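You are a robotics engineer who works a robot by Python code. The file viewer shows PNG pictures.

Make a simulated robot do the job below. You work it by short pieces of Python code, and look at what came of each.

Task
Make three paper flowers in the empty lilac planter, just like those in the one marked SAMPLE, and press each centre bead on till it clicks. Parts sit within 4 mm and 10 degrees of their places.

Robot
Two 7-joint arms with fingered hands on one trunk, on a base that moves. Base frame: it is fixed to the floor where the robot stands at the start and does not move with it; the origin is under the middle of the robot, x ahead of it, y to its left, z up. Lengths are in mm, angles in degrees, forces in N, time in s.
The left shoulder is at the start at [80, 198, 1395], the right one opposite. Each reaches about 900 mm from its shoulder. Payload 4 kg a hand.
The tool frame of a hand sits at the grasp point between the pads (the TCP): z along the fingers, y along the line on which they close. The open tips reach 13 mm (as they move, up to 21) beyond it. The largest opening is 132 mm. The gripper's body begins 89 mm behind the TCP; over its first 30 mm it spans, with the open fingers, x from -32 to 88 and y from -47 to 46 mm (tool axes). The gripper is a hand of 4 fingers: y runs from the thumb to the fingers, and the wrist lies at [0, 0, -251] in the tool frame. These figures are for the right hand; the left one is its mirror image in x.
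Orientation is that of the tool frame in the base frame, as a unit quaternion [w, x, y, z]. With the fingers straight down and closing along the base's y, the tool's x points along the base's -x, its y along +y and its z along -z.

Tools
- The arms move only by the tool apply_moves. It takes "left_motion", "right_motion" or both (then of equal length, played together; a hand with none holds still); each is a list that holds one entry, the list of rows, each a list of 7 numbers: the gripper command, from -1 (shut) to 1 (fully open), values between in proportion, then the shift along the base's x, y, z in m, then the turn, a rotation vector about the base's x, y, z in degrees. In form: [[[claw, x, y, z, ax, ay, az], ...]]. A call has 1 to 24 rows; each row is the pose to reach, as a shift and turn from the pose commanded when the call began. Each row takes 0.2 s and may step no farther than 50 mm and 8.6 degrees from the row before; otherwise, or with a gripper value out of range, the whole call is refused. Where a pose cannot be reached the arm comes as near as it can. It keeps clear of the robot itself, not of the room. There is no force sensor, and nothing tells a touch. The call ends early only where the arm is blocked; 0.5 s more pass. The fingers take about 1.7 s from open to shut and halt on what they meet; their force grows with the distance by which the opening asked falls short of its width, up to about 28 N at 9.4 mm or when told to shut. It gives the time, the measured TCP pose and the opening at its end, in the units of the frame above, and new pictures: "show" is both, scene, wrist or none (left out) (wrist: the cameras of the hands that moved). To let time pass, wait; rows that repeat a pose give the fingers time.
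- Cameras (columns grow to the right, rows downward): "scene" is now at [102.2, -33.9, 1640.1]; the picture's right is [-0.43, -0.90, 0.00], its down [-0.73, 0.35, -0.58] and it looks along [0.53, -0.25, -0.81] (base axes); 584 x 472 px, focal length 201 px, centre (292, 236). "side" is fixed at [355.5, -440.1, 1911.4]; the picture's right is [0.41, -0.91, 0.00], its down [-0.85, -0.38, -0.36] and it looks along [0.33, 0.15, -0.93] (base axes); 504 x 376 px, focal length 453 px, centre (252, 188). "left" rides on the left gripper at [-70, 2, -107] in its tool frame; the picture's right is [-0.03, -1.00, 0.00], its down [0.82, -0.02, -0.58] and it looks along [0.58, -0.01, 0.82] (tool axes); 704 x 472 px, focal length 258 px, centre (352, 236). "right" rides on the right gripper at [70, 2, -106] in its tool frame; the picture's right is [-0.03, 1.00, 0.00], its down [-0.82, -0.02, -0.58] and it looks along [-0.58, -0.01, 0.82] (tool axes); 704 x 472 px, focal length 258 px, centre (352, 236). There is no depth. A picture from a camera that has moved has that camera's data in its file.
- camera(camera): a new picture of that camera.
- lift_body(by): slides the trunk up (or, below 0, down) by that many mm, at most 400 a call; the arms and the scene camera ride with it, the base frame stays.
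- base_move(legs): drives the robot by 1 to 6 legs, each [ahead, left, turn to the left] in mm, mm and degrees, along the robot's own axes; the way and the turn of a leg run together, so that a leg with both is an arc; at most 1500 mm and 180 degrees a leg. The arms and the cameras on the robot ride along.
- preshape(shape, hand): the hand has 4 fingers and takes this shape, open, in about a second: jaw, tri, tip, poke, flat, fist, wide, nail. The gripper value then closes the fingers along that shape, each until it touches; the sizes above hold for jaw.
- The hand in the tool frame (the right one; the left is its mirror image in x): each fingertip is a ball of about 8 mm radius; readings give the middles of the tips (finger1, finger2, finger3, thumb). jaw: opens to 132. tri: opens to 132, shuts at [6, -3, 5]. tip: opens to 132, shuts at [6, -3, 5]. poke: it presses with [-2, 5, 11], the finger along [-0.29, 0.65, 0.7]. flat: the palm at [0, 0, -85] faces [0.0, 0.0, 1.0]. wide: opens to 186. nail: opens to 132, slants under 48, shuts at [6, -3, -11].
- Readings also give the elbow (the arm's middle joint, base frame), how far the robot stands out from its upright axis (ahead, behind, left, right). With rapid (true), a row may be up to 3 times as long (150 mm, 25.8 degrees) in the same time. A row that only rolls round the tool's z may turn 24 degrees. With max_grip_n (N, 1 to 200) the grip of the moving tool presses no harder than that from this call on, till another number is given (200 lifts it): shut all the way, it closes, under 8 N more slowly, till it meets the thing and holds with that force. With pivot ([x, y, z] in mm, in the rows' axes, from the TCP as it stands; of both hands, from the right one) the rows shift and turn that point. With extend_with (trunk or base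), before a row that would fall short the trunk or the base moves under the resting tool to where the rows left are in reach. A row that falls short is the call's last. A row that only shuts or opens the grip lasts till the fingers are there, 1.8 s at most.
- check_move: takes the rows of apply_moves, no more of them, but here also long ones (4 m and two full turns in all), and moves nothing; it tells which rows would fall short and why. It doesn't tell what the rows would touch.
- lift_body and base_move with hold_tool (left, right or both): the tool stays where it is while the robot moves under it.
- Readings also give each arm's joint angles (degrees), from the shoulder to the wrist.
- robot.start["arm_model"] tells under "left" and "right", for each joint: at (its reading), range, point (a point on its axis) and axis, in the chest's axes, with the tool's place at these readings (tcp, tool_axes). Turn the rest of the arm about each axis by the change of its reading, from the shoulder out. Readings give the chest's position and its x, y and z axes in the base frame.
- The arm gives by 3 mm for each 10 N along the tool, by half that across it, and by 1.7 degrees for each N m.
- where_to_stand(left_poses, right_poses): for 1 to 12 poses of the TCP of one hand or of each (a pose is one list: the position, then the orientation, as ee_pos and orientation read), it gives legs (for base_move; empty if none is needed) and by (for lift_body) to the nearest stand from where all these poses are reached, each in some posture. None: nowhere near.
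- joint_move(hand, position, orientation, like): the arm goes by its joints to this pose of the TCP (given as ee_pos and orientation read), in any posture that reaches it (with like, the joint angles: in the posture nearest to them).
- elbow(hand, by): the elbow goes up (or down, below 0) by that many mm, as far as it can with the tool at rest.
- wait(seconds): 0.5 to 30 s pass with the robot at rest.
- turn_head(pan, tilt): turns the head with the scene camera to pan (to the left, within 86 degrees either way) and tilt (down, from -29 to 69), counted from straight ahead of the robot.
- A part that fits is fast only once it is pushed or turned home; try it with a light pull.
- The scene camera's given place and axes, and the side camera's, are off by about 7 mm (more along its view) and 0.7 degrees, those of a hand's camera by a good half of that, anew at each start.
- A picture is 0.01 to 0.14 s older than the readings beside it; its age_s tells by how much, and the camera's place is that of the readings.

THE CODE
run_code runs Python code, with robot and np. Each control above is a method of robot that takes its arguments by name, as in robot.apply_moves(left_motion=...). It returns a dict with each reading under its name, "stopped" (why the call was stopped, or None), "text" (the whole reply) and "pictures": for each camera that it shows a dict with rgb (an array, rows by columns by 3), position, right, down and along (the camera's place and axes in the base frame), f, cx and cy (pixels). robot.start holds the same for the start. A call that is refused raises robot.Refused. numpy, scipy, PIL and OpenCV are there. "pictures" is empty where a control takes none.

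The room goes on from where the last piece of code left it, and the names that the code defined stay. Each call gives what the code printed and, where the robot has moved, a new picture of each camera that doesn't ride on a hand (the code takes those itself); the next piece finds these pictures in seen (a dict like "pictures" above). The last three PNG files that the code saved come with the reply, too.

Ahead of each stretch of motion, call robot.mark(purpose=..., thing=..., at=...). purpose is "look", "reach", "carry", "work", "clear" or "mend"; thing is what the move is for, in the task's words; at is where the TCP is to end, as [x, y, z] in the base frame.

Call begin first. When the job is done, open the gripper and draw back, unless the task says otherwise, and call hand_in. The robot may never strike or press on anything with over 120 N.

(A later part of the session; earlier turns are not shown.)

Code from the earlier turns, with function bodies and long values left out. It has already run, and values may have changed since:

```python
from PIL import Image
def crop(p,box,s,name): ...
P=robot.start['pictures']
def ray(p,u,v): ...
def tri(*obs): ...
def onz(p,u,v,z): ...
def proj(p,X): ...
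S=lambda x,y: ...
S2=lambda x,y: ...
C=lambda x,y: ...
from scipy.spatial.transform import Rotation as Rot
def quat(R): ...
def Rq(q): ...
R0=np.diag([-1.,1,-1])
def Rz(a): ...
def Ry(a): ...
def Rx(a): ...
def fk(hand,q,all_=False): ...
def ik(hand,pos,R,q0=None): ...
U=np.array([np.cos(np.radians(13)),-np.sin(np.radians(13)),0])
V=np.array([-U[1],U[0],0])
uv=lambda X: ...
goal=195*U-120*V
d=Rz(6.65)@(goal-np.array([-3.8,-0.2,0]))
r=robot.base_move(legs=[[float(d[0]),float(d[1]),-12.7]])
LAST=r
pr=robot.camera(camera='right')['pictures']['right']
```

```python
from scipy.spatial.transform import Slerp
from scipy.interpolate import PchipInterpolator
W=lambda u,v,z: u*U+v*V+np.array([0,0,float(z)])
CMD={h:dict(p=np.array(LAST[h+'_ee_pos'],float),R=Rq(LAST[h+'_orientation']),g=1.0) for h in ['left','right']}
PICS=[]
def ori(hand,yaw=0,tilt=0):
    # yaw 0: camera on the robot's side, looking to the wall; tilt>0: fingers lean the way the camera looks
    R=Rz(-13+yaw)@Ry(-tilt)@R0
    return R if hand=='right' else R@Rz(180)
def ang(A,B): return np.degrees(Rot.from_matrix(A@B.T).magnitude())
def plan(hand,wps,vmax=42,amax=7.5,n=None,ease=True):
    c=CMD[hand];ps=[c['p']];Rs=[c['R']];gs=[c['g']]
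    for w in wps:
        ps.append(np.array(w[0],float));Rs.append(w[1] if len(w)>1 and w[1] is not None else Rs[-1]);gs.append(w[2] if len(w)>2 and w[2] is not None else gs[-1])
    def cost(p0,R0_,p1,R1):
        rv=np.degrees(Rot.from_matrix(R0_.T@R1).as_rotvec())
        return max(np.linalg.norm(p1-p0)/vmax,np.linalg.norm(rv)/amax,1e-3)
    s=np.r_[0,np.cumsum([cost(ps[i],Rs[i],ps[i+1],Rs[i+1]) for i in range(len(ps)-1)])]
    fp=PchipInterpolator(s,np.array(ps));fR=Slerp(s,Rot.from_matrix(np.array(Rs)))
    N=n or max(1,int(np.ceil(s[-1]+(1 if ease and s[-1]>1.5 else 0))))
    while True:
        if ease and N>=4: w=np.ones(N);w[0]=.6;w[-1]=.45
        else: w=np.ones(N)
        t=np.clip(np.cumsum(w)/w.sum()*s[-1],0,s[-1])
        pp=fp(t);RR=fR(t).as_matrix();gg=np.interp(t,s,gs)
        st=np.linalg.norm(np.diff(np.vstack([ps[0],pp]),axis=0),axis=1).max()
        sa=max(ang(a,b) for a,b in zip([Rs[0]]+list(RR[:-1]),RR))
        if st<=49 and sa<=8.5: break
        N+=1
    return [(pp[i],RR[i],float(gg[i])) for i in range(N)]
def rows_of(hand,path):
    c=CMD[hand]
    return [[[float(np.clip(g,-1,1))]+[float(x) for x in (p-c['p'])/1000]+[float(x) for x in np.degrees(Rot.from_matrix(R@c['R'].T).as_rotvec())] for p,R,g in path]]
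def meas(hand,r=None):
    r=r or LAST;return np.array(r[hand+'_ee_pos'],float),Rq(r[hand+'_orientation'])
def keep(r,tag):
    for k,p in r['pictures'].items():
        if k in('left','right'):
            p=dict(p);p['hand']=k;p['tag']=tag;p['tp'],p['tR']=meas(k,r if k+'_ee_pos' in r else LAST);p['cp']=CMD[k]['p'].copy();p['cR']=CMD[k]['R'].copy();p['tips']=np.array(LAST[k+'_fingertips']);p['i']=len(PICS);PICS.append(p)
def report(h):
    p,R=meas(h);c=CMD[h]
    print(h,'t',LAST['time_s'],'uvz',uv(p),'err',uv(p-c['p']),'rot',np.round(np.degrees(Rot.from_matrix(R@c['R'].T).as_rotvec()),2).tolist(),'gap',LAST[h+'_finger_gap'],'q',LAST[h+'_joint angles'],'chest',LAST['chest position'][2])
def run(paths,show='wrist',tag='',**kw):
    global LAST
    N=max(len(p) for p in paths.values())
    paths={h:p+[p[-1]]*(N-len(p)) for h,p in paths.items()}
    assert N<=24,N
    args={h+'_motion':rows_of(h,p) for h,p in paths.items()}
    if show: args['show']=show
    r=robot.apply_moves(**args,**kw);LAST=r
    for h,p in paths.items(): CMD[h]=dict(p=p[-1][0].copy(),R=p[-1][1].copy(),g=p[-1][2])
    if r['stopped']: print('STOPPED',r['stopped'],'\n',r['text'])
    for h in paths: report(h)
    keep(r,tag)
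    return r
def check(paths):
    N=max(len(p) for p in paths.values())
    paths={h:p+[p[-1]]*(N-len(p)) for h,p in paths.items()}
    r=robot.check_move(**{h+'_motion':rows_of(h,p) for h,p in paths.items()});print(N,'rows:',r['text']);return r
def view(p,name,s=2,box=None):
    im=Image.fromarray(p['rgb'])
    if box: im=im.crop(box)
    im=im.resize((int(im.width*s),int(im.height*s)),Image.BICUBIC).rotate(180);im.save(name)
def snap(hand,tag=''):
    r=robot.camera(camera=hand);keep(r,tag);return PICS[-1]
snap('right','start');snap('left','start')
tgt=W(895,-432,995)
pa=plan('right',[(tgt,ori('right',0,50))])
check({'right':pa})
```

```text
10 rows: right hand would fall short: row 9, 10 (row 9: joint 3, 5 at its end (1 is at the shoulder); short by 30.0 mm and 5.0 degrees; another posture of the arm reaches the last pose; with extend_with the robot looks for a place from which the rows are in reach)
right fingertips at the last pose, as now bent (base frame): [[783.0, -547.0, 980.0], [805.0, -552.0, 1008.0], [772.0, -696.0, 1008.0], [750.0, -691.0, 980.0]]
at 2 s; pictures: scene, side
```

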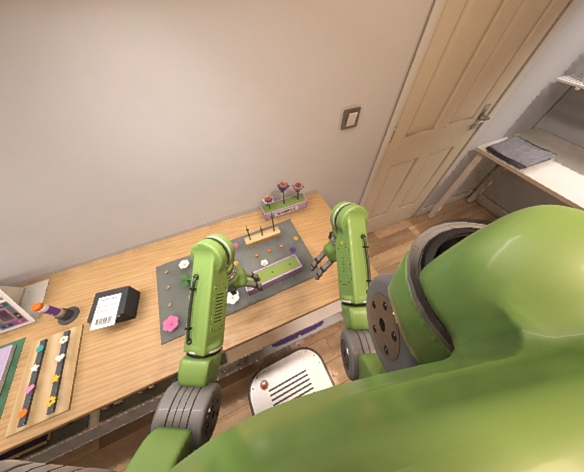

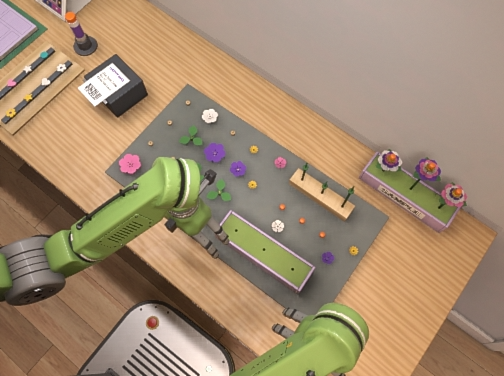

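```python
def chest(): return np.array(LAST['chest position']),np.array(LAST['chest axes']).T
def ikb(hand,p,R,q0=None,dz=0):
    c,A=chest();return ik(hand,A.T@(p-c-np.array([0,0,dz])),A.T@R,LAST[hand+'_joint angles'] if q0 is None else q0)
def follow(hand,path,q0=None,dz=0):
    q=np.array(LAST[hand+'_joint angles']) if q0 is None else q0;es=[]
    for p,R,g in path:
        q,e=ikb(hand,p,R,q,dz);es.append(e)
    return q,max(es)
for tilt in [30,40,50]:
  for yaw in [0,-15,15]:
    for u_,z_ in [(895,995),(900,970)]:
        pa=plan('right',[(W(u_,-432,z_),ori('right',yaw,tilt))])
        q,e=follow('right',pa);print(tilt,yaw,u_,z_,q,round(e,1))
```

```text
30 0 895 995 [ 13.4  21.5  22.5  66.3 157.   97.   48.2] 0.0
30 0 900 970 [ 13.3  22.5  19.9  63.5 159.4  91.4  50.2] 0.0
30 -15 895 995 [  9.7  21.7  21.1  68.  147.6  96.9  66. ] 0.0
30 -15 900 970 [  9.6  22.7  18.6  65.1 149.9  91.3  68.7] 0.0
30 15 895 995 [ 16.8  27.5  14.   68.4 163.9 101.   29.2] 0.0
30 15 900 970 [ 16.2  40.  -12.1  79.6 163.9  98.1  30.7] 4.1
40 0 895 995 [ 14.4  21.1   7.2  83.9 163.9  87.   51.1] 0.0
40 0 900 970 [ 13.6  30.6 -12.1  90.3 163.9  83.1  53.2] 4.2
40 -15 895 995 [  9.2  14.1  20.9  75.7 151.5  84.   71.9] 0.0
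40 -15 900 970 [  9.2  15.1  18.6  72.6 153.3  78.5  74.4] 0.0
40 15 895 995 [ 15.9  34.6 -12.1  91.5 163.9  97.2  33.3] 22.8
40 15 900 970 [ 14.9  34.4 -12.1  87.7 163.9  92.3  35.8] 28.8
50 0 895 995 [ 12.5  24.9 -12.1  99.3 163.9  76.1  58.3] 17.1
50 0 900 970 [ 11.6  24.8 -12.1  94.9 163.9  70.7  61.4] 21.1
50 -15 895 995 [  8.8   8.2  19.1  81.  155.1  68.9  78.5] 0.0
50 -15 900 970 [  8.7   9.4  17.   77.6 156.4  63.5  80.9] 0.0
50 15 895 995 [ 14.   29.4 -12.1  97.6 163.9  88.7  40.4] 47.6
50 15 900 970 [ 12.9  28.9 -12.1  93.7 163.9  83.   43.5] 52.7
at 2 s; pictures: none, as the robot has not moved
```

```python
tgt=W(885,-437,992)
pa=plan('right',[(W(720,-440,1000),ori('right',-8,22)),(tgt,ori('right',-12,42))])
print(follow('right',pa));r=check({'right':pa})
if 'short' not in r['text'] or 'no row' in r['text'].lower():
    robot.mark(purpose='look',thing='the SAMPLE flowers',at=tgt.tolist())
    r=run({'right':pa},tag='sample')
    view(PICS[-1],'a.png',2)
```

```text
(array([ 11.1,  10.8,  21.1,  78.8, 155.8,  81.2,  68.1]), np.float64(0.00011925114926562627))
10 rows: every row is in reach
right fingertips at the last pose, as now bent (base frame): [[785.0, -552.0, 978.0], [809.0, -563.0, 1003.0], [747.0, -697.0, 1003.0], [722.0, -686.0, 979.0]]
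right t 4.8 uvz [ 881.7 -434.5  992.5] err [-3.3  2.5  0.5] rot [-0.01, -0.03, -0.12] gap 131.8 q [10.9, 9.3, 23.2, 78.3, 155.5, 81.4, 68.5] chest 1395.1
at 5 s; pictures: scene, side, a.png
```

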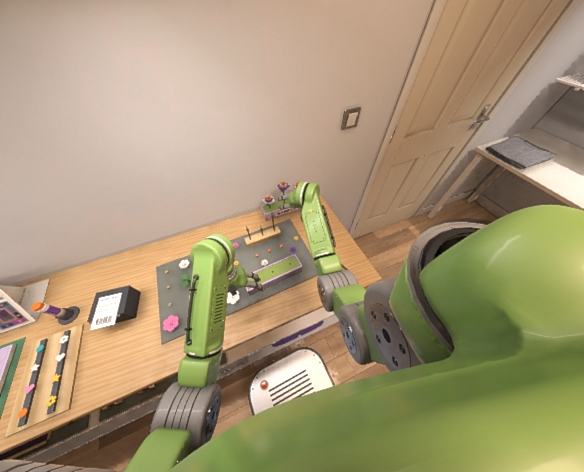

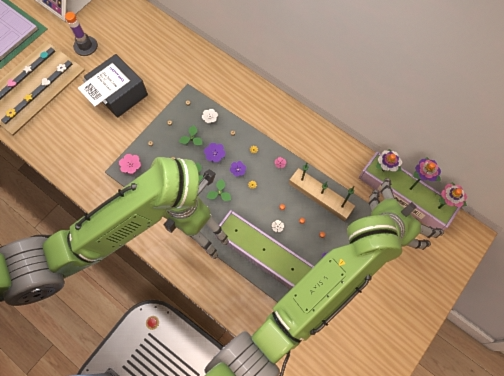

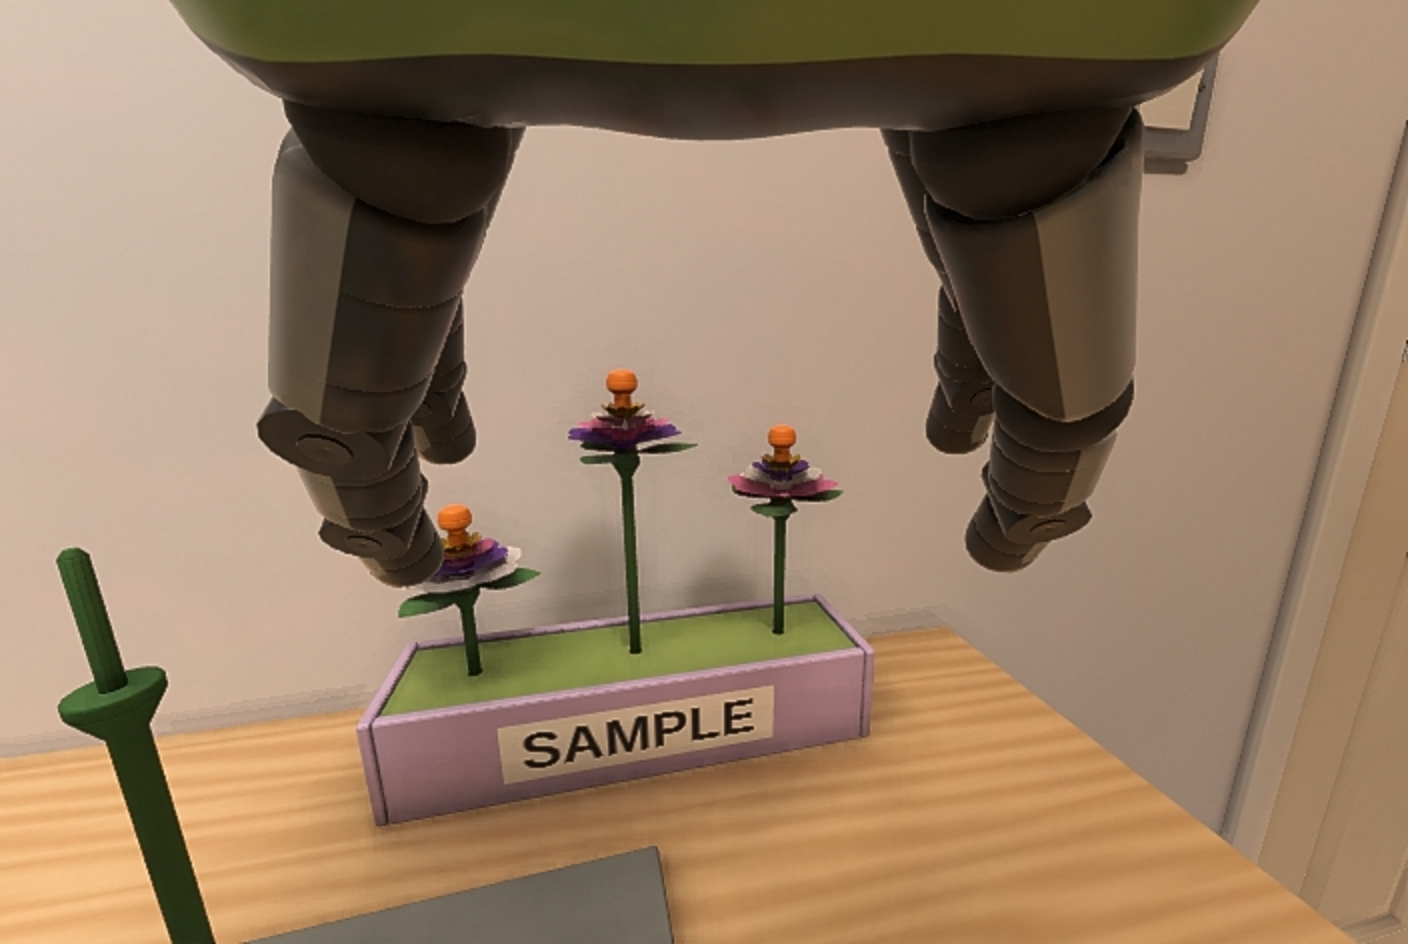

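```python
def stack(hand,n=6):
    ims=[];
    for i in range(n):
        r=robot.camera(camera=hand);ims.append(r['pictures'][hand]['rgb'].astype(float))
    return np.mean(ims,0),np.std(ims,0).mean(),r
m,sd,r=stack('right',4);print(sd,r['text'])
def viewr(p,name,box,s,gam=1.0):
    # box in the 180-degree-turned picture, native pixels
    a=np.asarray(p['rgb'] if isinstance(p,dict) else p).astype(float)[::-1,::-1]
    a=(255*(a/255)**gam).clip(0,255).astype(np.uint8)
    im=Image.fromarray(a).crop(box);im=im.resize((int(im.width*s),int(im.height*s)),Image.BICUBIC)
    if name: im.save(name)
    return im
viewr(m,'a.png',(275,175,430,275),9,.7)
viewr(m,'b.png',(190,240,280,330),10,.7)
viewr(PICS[0],'c.png',(0,110,150,280),7,.8)
```

```text
7.461697229300735 taken
at 5 s; pictures: a.png, b.png, c.png
```

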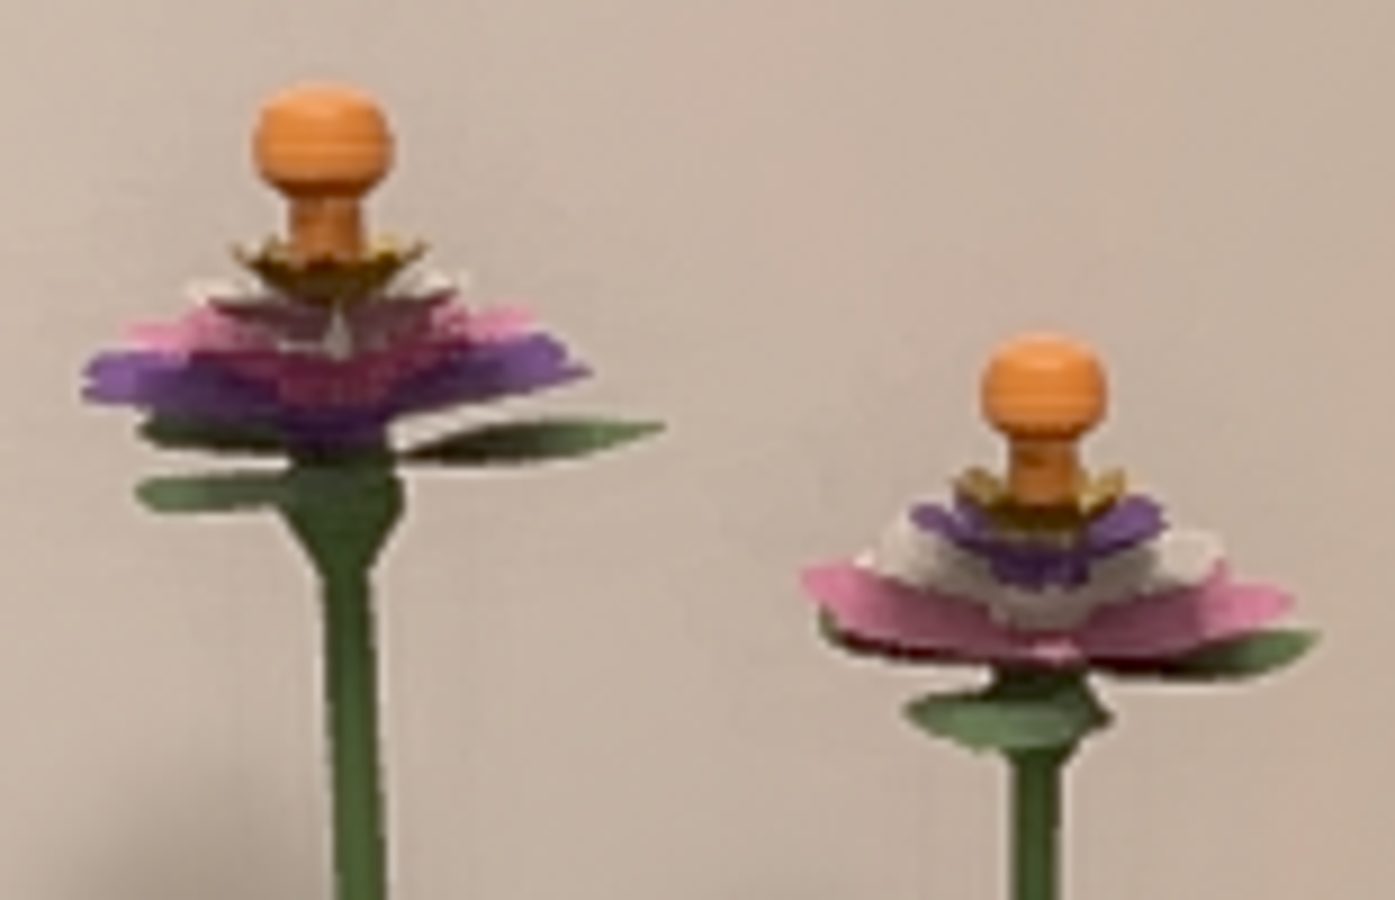

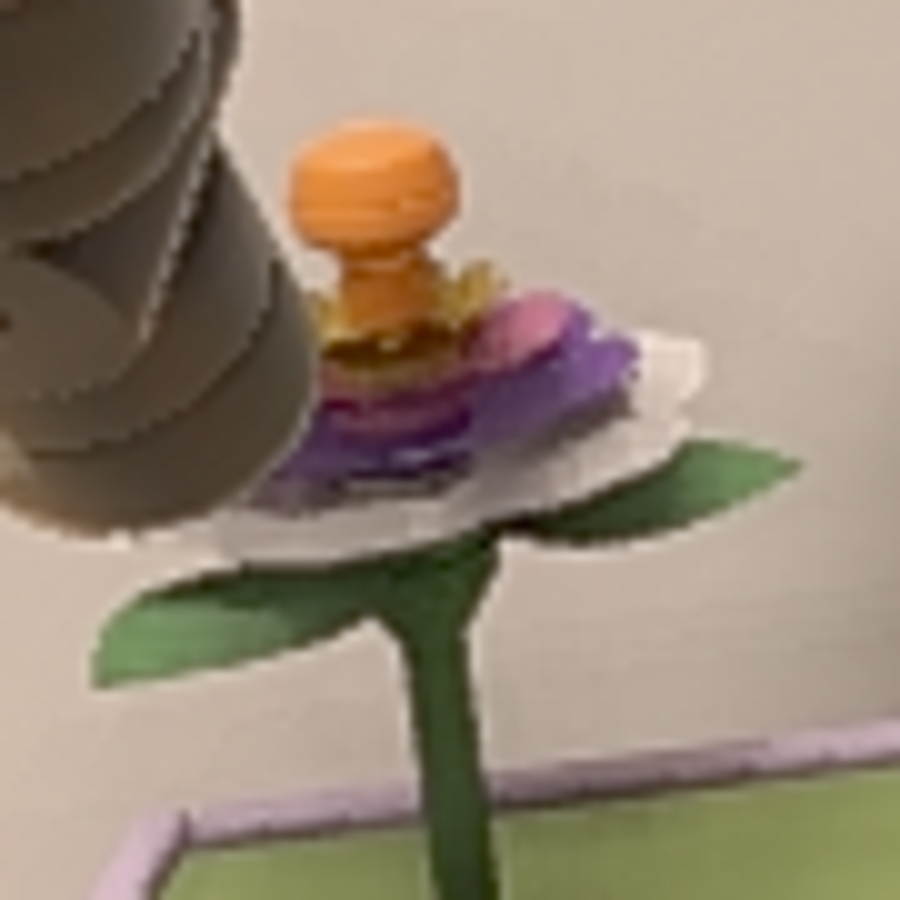

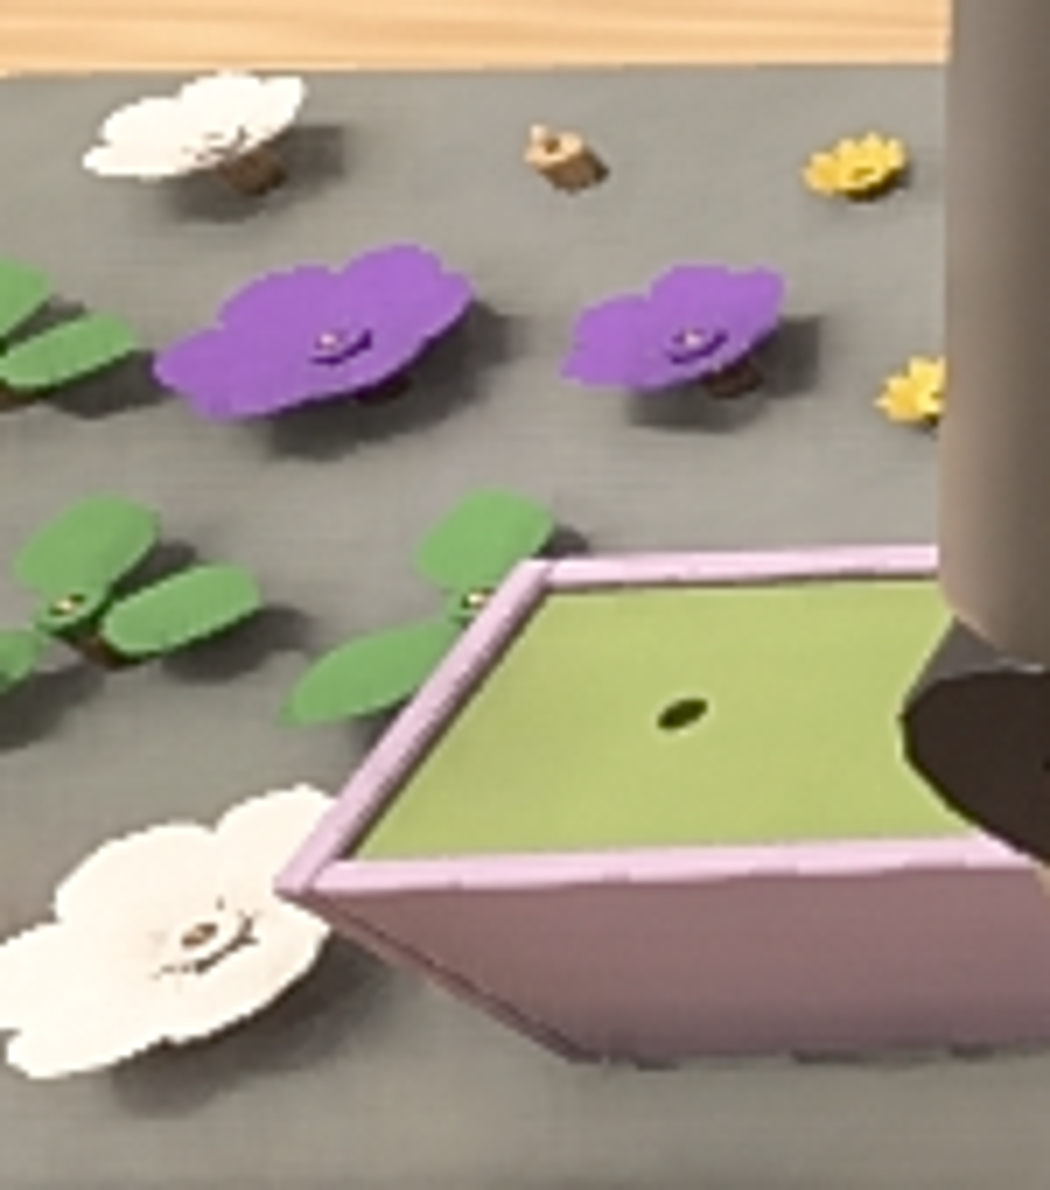

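```python
import cv2
robot.mark(purpose='reach',thing='the short stem',at=W(849,-255,945).tolist())
r=robot.preshape(shape='tip',hand='right');LAST=r;print(r['text']);report('right')
p=snap('right','sample_tip');view(p,'a.png',1.5)
def projn(p,X):
    d=np.asarray(X,float)-p['position'];z=d@p['along']
    return np.stack([p['cx']+p['f']*(d@p['right'])/z,p['cy']+p['f']*(d@p['down'])/z],-1)
def ortho(p,u0,v0,z,half=40,s=5,cone=0,rgb=None):
    # top view: picture up = +u (to the wall), picture left = +v ; pixel coordinates are edge based
    g=(np.arange(int(2*half*s))+.5)/s-half
    dv,du=np.meshgrid(-g,-g)
    X=(u0+du)[...,None]*U+(v0+dv)[...,None]*V;X[...,2]=z+cone*np.hypot(du,dv)
    px=(projn(p,X)-.5).astype(np.float32)
    return cv2.remap(np.asarray(p['rgb'] if rgb is None else rgb).astype(np.uint8),px[...,0],px[...,1],cv2.INTER_CUBIC)
PARTS={}
for k,(pp,z) in {'l1':(S(407,271),872),'l2':(S(424,422),872),'l3':(S(519,489),872),'whiteL':(S(440,580),874),'purpL':(S(499,331),874),'pinkL':(S(160,376),874),
 'purpM':(S(592,396),874),'pinkM':(S(344,509),874),'whiteM':(S(480,184),874),'pinkS':(S(762,370),868),'whiteS':(S(751,624),868),'purpS':(S(952,751),868),
 'y1':(S(655,318),866),'y2':(S(650,459),866),'y3':(S(1055,722),866),'b1':(S(769,547),874),'b2':(S(849,602),874),'b3':(S(930,658),874)}.items():
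    PARTS[k]=uv(onz(*pp,z));print(k,PARTS[k])
ims=[ortho(P['side'],*PARTS[k],half=40,s=4) for k in list(PARTS)[:12]]
Image.fromarray(np.vstack([np.hstack(ims[i::3]) for i in range(3)])).save('b.png')
ims=[ortho(P['side'],*uv(x)[:2],x[2]-20,half=45,s=5) for x in [np.array([877.1,-555.1,985.4]),np.array([859.5,-630.2,1039.3]),np.array([838.8,-703.4,1014.])]]
Image.fromarray(np.hstack(ims)).save('c.png')
```

```text
time_s: 5.7
left_ee_pos: [548.3, -215.8, 987.2]
left_orientation: [-0.001, 0.108, 0.994, 0.0]
left_finger_gap: 131.9
left_shape: jaw
left_fingertips: [[-17.3, 73.6, 4.4], [17.9, 73.9, 5.3], [17.9, -74.3, 5.6], [-17.6, -74.2, 4.1]]
left_joint angles: [-28.4, -23.6, 59.9, 81.8, 105.7, 164.0, -135.9]
left_elbow: [330.5, -25.7, 1128.8]
right_ee_pos: [761.8, -622.0, 992.4]
right_orientation: [0.351, 0.202, 0.911, -0.077]
right_finger_gap: 131.8
right_shape: tip
right_fingertips: [[18.0, 73.9, 4.9], [-17.6, 74.5, 5.1], [-18.6, -74.7, 5.2], [18.0, -74.0, 4.7]]
right_joint angles: [10.9, 9.3, 23.1, 78.2, 155.6, 81.1, 68.6]
right_elbow: [335.1, -431.6, 1105.7]
trunk travel left (down, up): [-805.0, 35.0]
robot x, y, heading: [163.4, -162.4, -12.3]
stands out: [730.0, 275.0, 306.0, 406.0]
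chest position: [166.4, -163.4, 1395.1]
chest axes: [[0.9762, -0.2169, -0.0019], [0.2169, 0.9762, 0.0006], [0.0017, -0.001, 1.0]]
head pan, tilt: [-25.2, 54.2]
right t 5.7 uvz [ 882.2 -434.7  992.4] err [-2.8  2.3  0.4] rot [0.03, -0.15, 0.03] gap 131.8 q [10.9, 9.3, 23.1, 78.2, 155.6, 81.1, 68.6] chest 1395.1
l1 [781.1  97.6 872. ]
l2 [706.6  22.1 872. ]
l3 [707.3 -52.7 872. ]
whiteL [632.7 -51.6 874. ]
purpL [782.7  23.1 874. ]
pinkL [630.7 173.3 874. ]
purpM [782.7 -51.2 874. ]
pinkM [632.5  23.8 874. ]
whiteM [858.1  99.3 874. ]
pinkS [ 863.3 -124.2  868. ]
whiteS [ 724.3 -215.9  868. ]
purpS [ 732.4 -354.4  868. ]
y1 [852.5 -47.9 866. ]
y2 [ 773.2 -103.5  866. ]
y3 [ 783.8 -393.2  866. ]
b1 [ 768.3 -197.1  874. ]
b2 [ 768.9 -255.5  874. ]
b3 [ 769.3 -313.3  874. ]
at 6 s; pictures: scene, side, a.png, b.png, c.png
```

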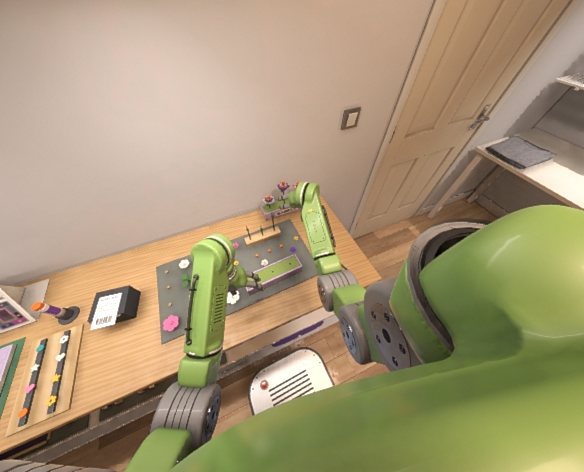

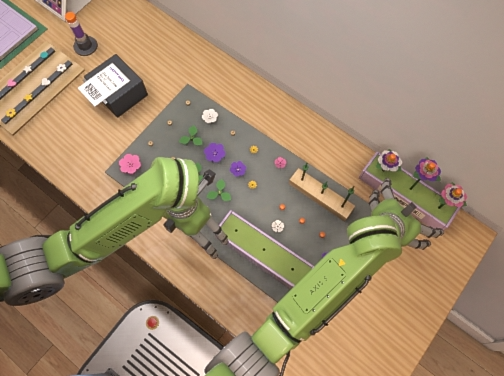

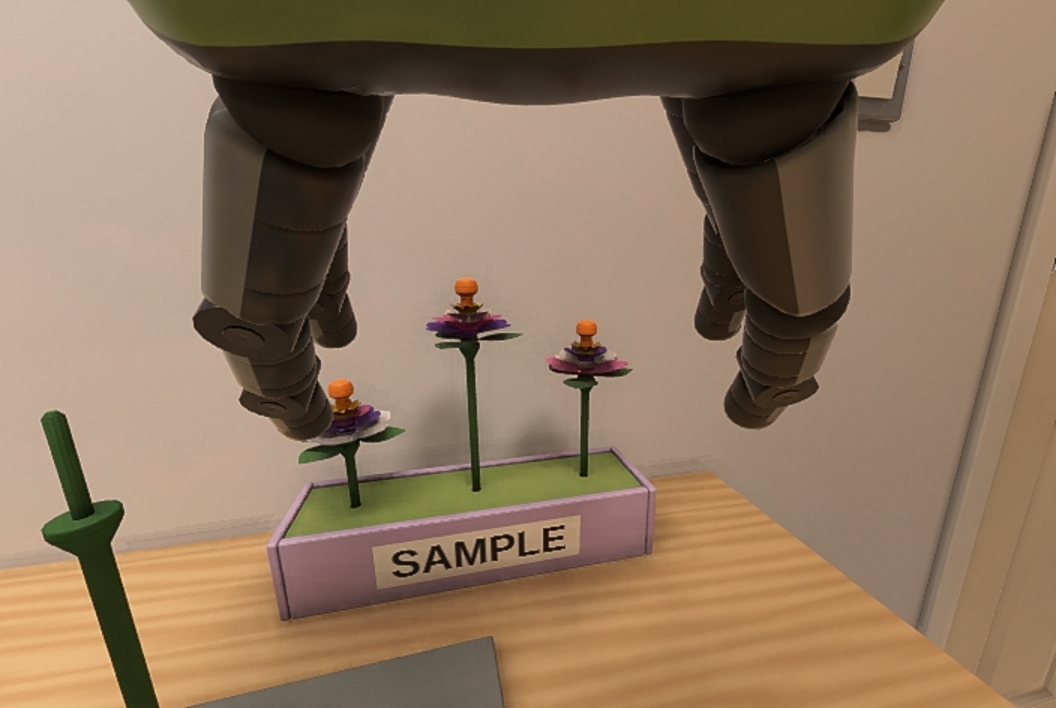

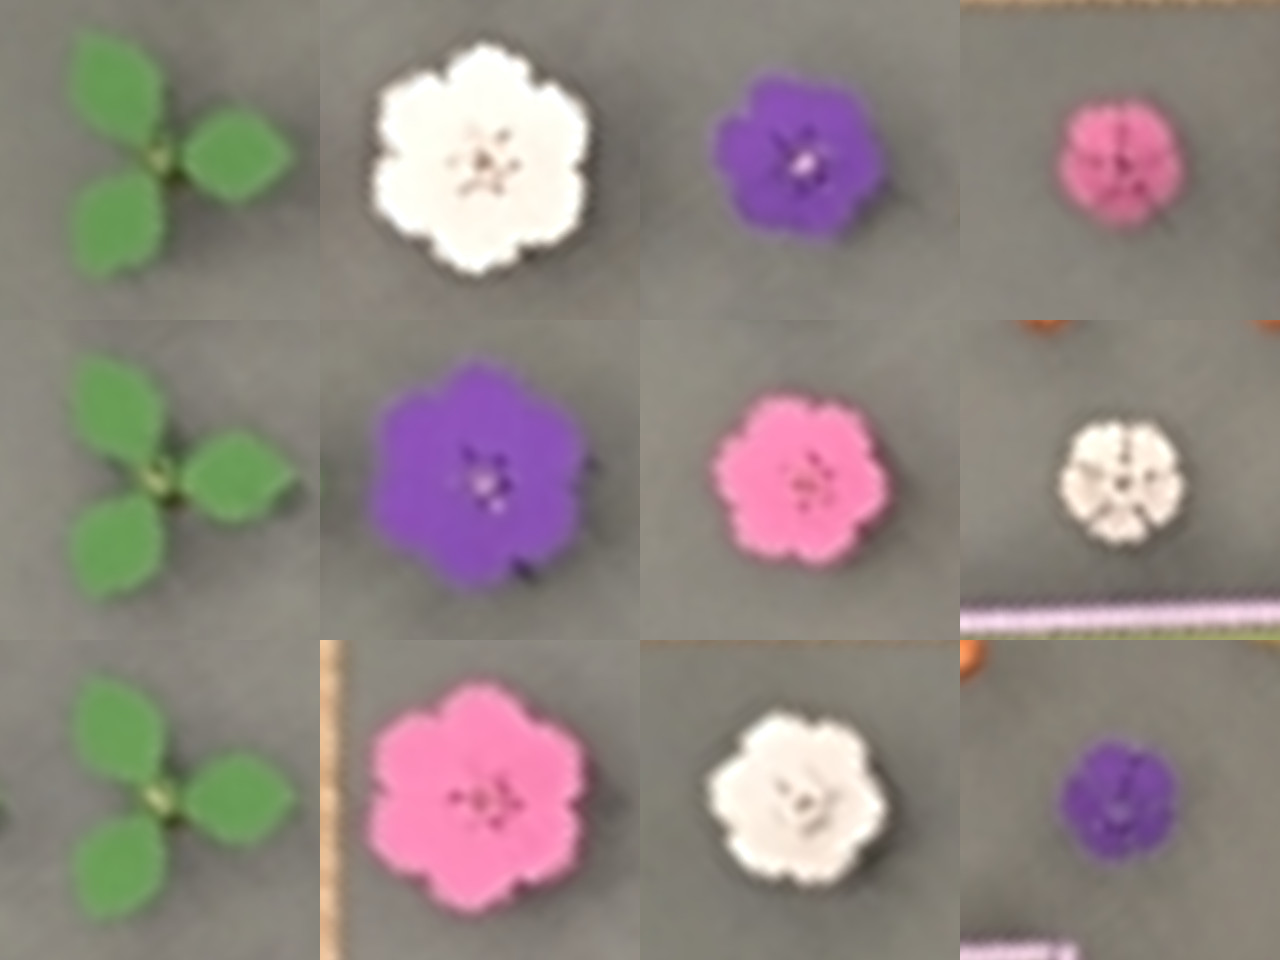

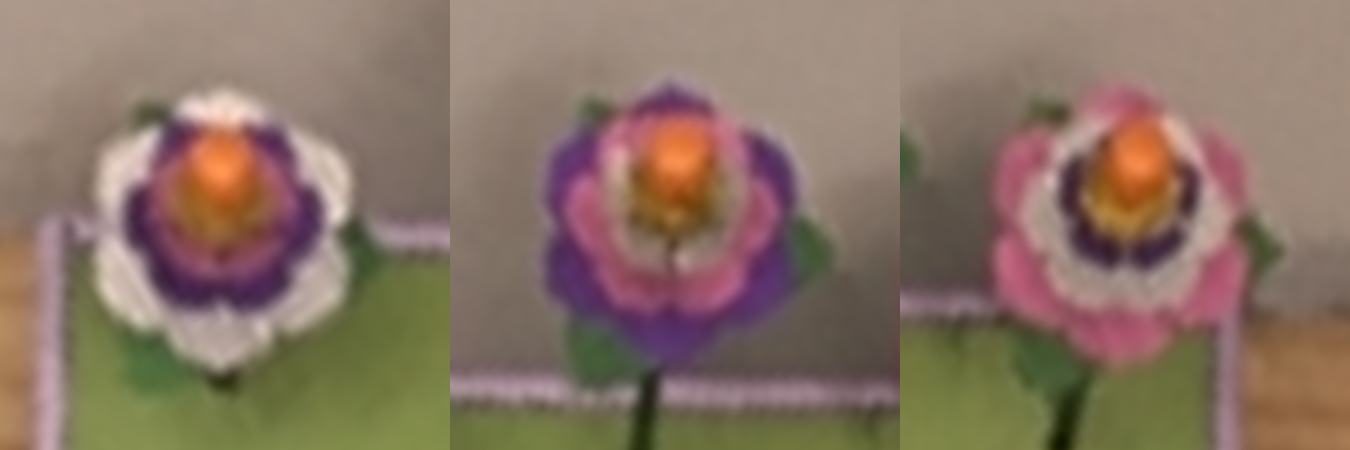

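```python
for h in ['left','right']:
    CMD[h]['p'],CMD[h]['R']=meas(h)
def G(gap): return float(np.clip(gap/66-1,-1,1))
wr=[(W(858,-432,1045),ori('right',10,25),G(120)),(W(849,-350,1062),ori('right',55,8),G(80)),(W(849,-270,1050),ori('right',90,0),G(40))]
wl=[(W(690,30,990),ori('left',-85,0),G(100))]
pr_=plan('right',wr);pl_=plan('left',wl,n=len(pr_))
print(follow('right',pr_),follow('left',pl_),len(pr_),len(pl_))
for p,R,g in pr_: print(uv(p),[uv(p+R@np.array(t)) for t in [(18,74,5),(-18,74,5)]])
r=check({'right':pr_,'left':pl_})
```

```text
(array([ -4.3,  35.4,  40.8,  29.8, 130.2, 134.2, -45. ]), np.float64(8.035937091269747e-05)) (array([ -7. ,  -3.5,  46.7,  74.9, 105.8, 163.9, -62.7]), np.float64(4.164495648128366e-05)) 16 16
[ 876.9 -435.6 1003.3] [array([ 877.2, -361. ,  987.6]), array([ 904.7, -364.9, 1010.4])]
[ 868.5 -436.  1020.7] [array([ 859.9, -361.7, 1005.3]), array([ 889.4, -362.8, 1025.9])]
[ 861.7 -435.  1035.1] [array([ 844.5, -362. , 1020.8]), array([ 875.5, -360. , 1038.9])]
[ 858.2 -432.5 1044.2] [array([ 832.5, -361.7, 1031.8]), array([ 864.6, -356.5, 1047.4])]
[ 857.2 -427.3 1048.8] [array([ 822.9, -360.3, 1036.2]), array([ 854.7, -351.1, 1050.2])]
[ 855.9 -417.9 1052.8] [array([ 813.3, -355.9, 1040.1]), array([ 844.3, -342.5, 1052.6])]
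[ 854.4 -405.3 1056.2] [array([ 804.1, -349.2, 1043.9]), array([ 833.7, -331.9, 1054.7])]
[ 852.7 -390.6 1058.9] [array([ 795.7, -341.3, 1047.3]), array([ 823.4, -320.2, 1056.5])]
[ 851.2 -374.8 1060.8] [array([ 788.1, -333. , 1050.5]), array([ 813.4, -308.5, 1058. ])]
[ 849.7 -359.1 1061.8] [array([ 781.8, -325.5, 1053.2]), array([ 804.2, -297.9, 1059.1])]
[ 848.6 -344.3 1061.9] [array([ 776.9, -319.5, 1054.4]), array([ 795.9, -289.3, 1059. ])]
[ 848.1 -329.  1060.9] [array([ 773.7, -313.6, 1053.5]), array([ 788.8, -281.1, 1057.1])]
[ 848.  -312.8 1058.9] [array([ 772.2, -307.1, 1051.8]), array([ 783.1, -272.9, 1054.4])]
[ 848.2 -295.8 1055.9] [array([ 772.3, -299.8, 1049.5]), array([ 778.8, -264.5, 1051. ])]
[ 848.7 -278.1 1052. ] [array([ 773.9, -291.8, 1046.5]), array([ 775.9, -255.9, 1047. ])]
[ 849. -270. 1050.] [array([ 775., -288., 1045.]), array([ 775., -252., 1045.])]
16 rows: every row is in reach
left fingertips at the last pose, as now bent (base frame): [[608.0, -97.0, 985.0], [603.0, -132.0, 985.0], [750.0, -153.0, 985.0], [755.0, -118.0, 985.0]]
right fingertips at the last pose, as now bent (base frame): [[691.0, -456.0, 1047.0], [699.0, -421.0, 1047.0], [844.0, -454.0, 1047.0], [836.0, -489.0, 1047.0]]
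at 6 s; pictures: scene, side
```

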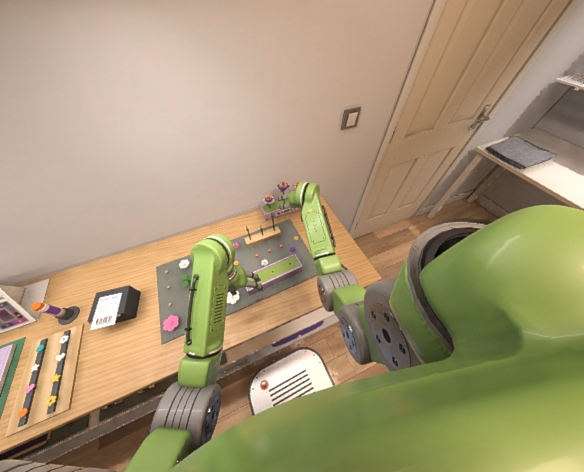

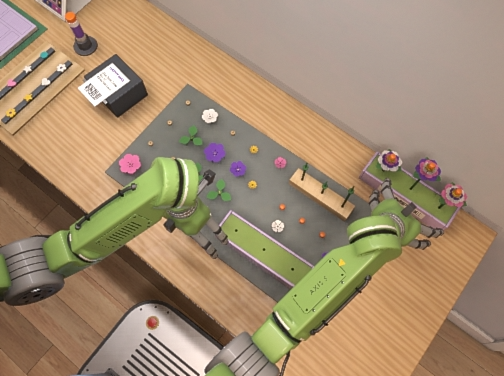

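```python
robot.mark(purpose='reach',thing='the short stem (right hand); the leaves (left hand)',at=W(849,-270,1050).tolist())
r=run({'right':pr_,'left':pl_},tag='hover1')
print(r['right_fingertips'],r['left_fingertips'])
for p in PICS[-2:]: view(p,'a.png' if p['hand']=='right' else 'b.png',2)
```

```text
right t 10.3 uvz [ 850.4 -271.1 1051.4] err [ 1.4 -1.1  1.4] rot [-0.09, -0.07, 0.09] gap 38.5 q [-4.4, 38.9, 25.8, 46.7, 122.5, 144.5, -52.6] chest 1395.8
left t 10.3 uvz [688.8  30.6 989.1] err [-1.2  0.6 -0.9] rot [0.32, -0.02, -0.35] gap 98.2 q [-7.1, -10.4, 60.1, 64.6, 116.4, 151.8, -52.1] chest 1395.8
[[17.8, 28.1, 3.8], [-17.9, 27.5, 5.2], [-18.2, -28.5, 5.4], [18.1, -27.9, 4.7]] [[-17.5, 57.6, 5.1], [18.0, 57.9, 4.8], [18.3, -57.4, 4.1], [-18.5, -57.9, 4.6]]
at 10 s; pictures: scene, side, a.png, b.png
```

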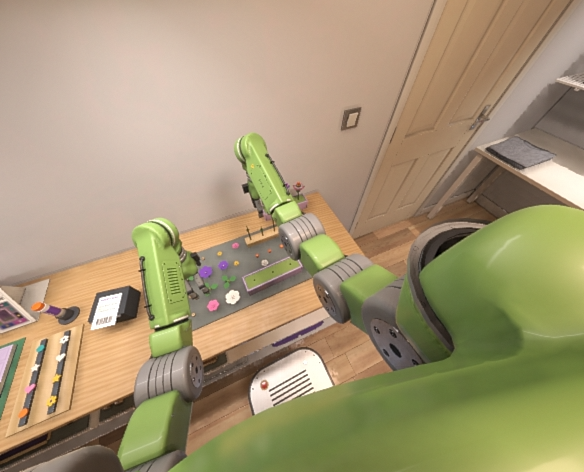

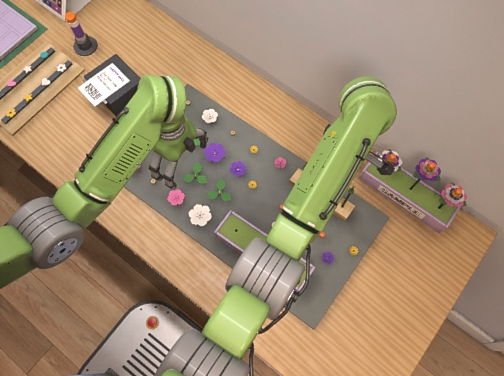

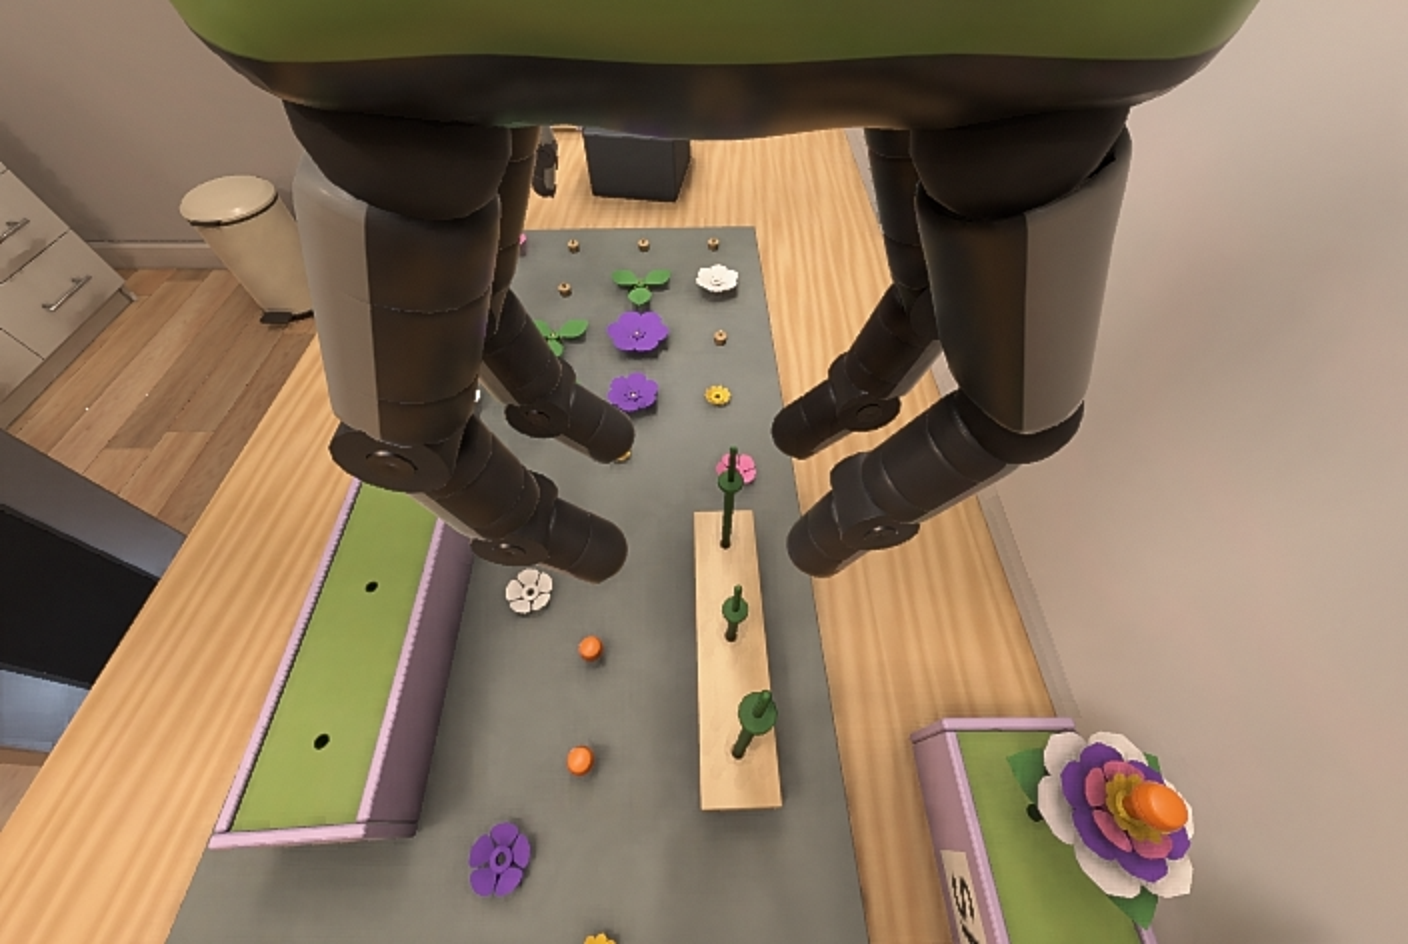

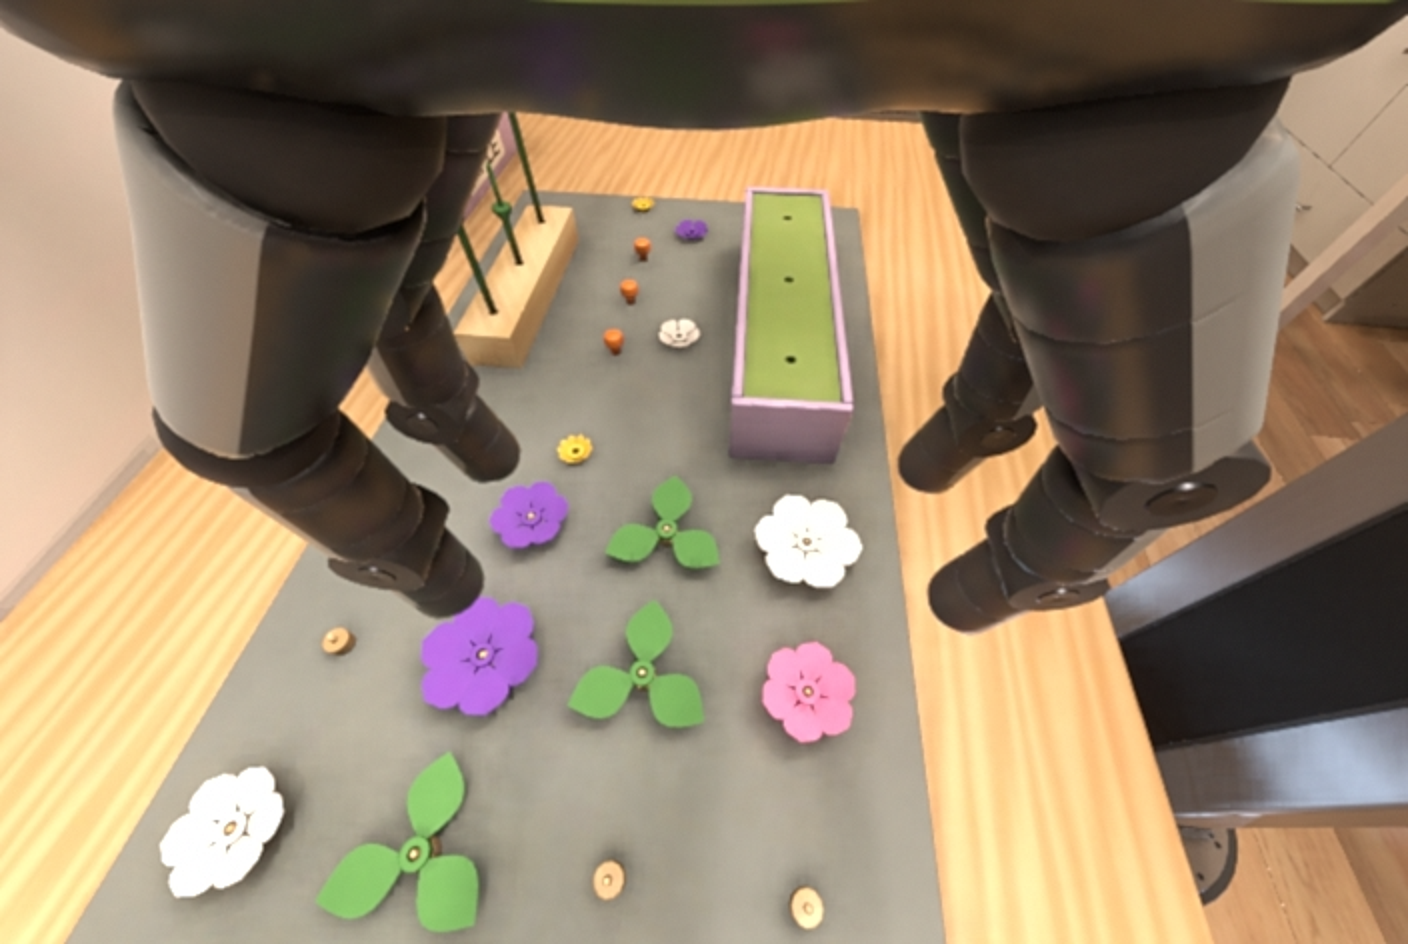

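```python
for p in PICS:
    Rc=np.array([p['right'],p['down'],p['along']]).T
    print(p['i'],p['hand'],p['tag'],np.round(p['tR'].T@(p['position']-p['tp']),2).tolist(),np.round((p['tR'].T@Rc).T,4).tolist(),p['age_s'])
pR=[p for p in PICS if p['hand']=='right'][-1];pL=[p for p in PICS if p['hand']=='left'][-1]
viewr(pR,'a.png',(490,350,610,472),9,.8)
viewr(pL,'b.png',(200,200,440,380),6,1.3)
ims=[ortho(pR,979,-343,968,45,6),ortho(pR,732,-354,866,22.5,12),ortho(pR,724,-216,866,22.5,12)]
Image.fromarray(np.hstack(ims)).save('c.png')
```

```text
0 right start [70.63, 3.3, -106.6] [[-0.0241, 0.9998, 0.0006], [-0.8141, -0.0193, -0.5803], [-0.5802, -0.0146, 0.8145]] 0.043
1 left start [-68.36, 2.5, -107.18] [[-0.0225, -0.9998, 0.0016], [0.8161, -0.0193, -0.5777], [0.5775, -0.0117, 0.8162]] 0.029
2 right sample [68.49, 1.47, -106.84] [[-0.0257, 0.9997, -0.0001], [-0.8169, -0.0212, -0.5764], [-0.5762, -0.0147, 0.8171]] 0.05
3 right sample_tip [67.88, 2.11, -106.95] [[-0.0274, 0.9996, 0.0034], [-0.8159, -0.0205, -0.5777], [-0.5775, -0.0187, 0.8162]] 0.051
4 right hover1 [69.53, 2.7, -106.02] [[-0.0285, 0.9996, -0.0003], [-0.8151, -0.0236, -0.5789], [-0.5786, -0.0163, 0.8154]] 0.041
5 left hover1 [-70.4, 2.41, -107.1] [[-0.0265, -0.9996, 0.0013], [0.8155, -0.0224, -0.5783], [0.5781, -0.0143, 0.8158]] 0.026
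at 10 s; pictures: a.png, b.png, c.png
```

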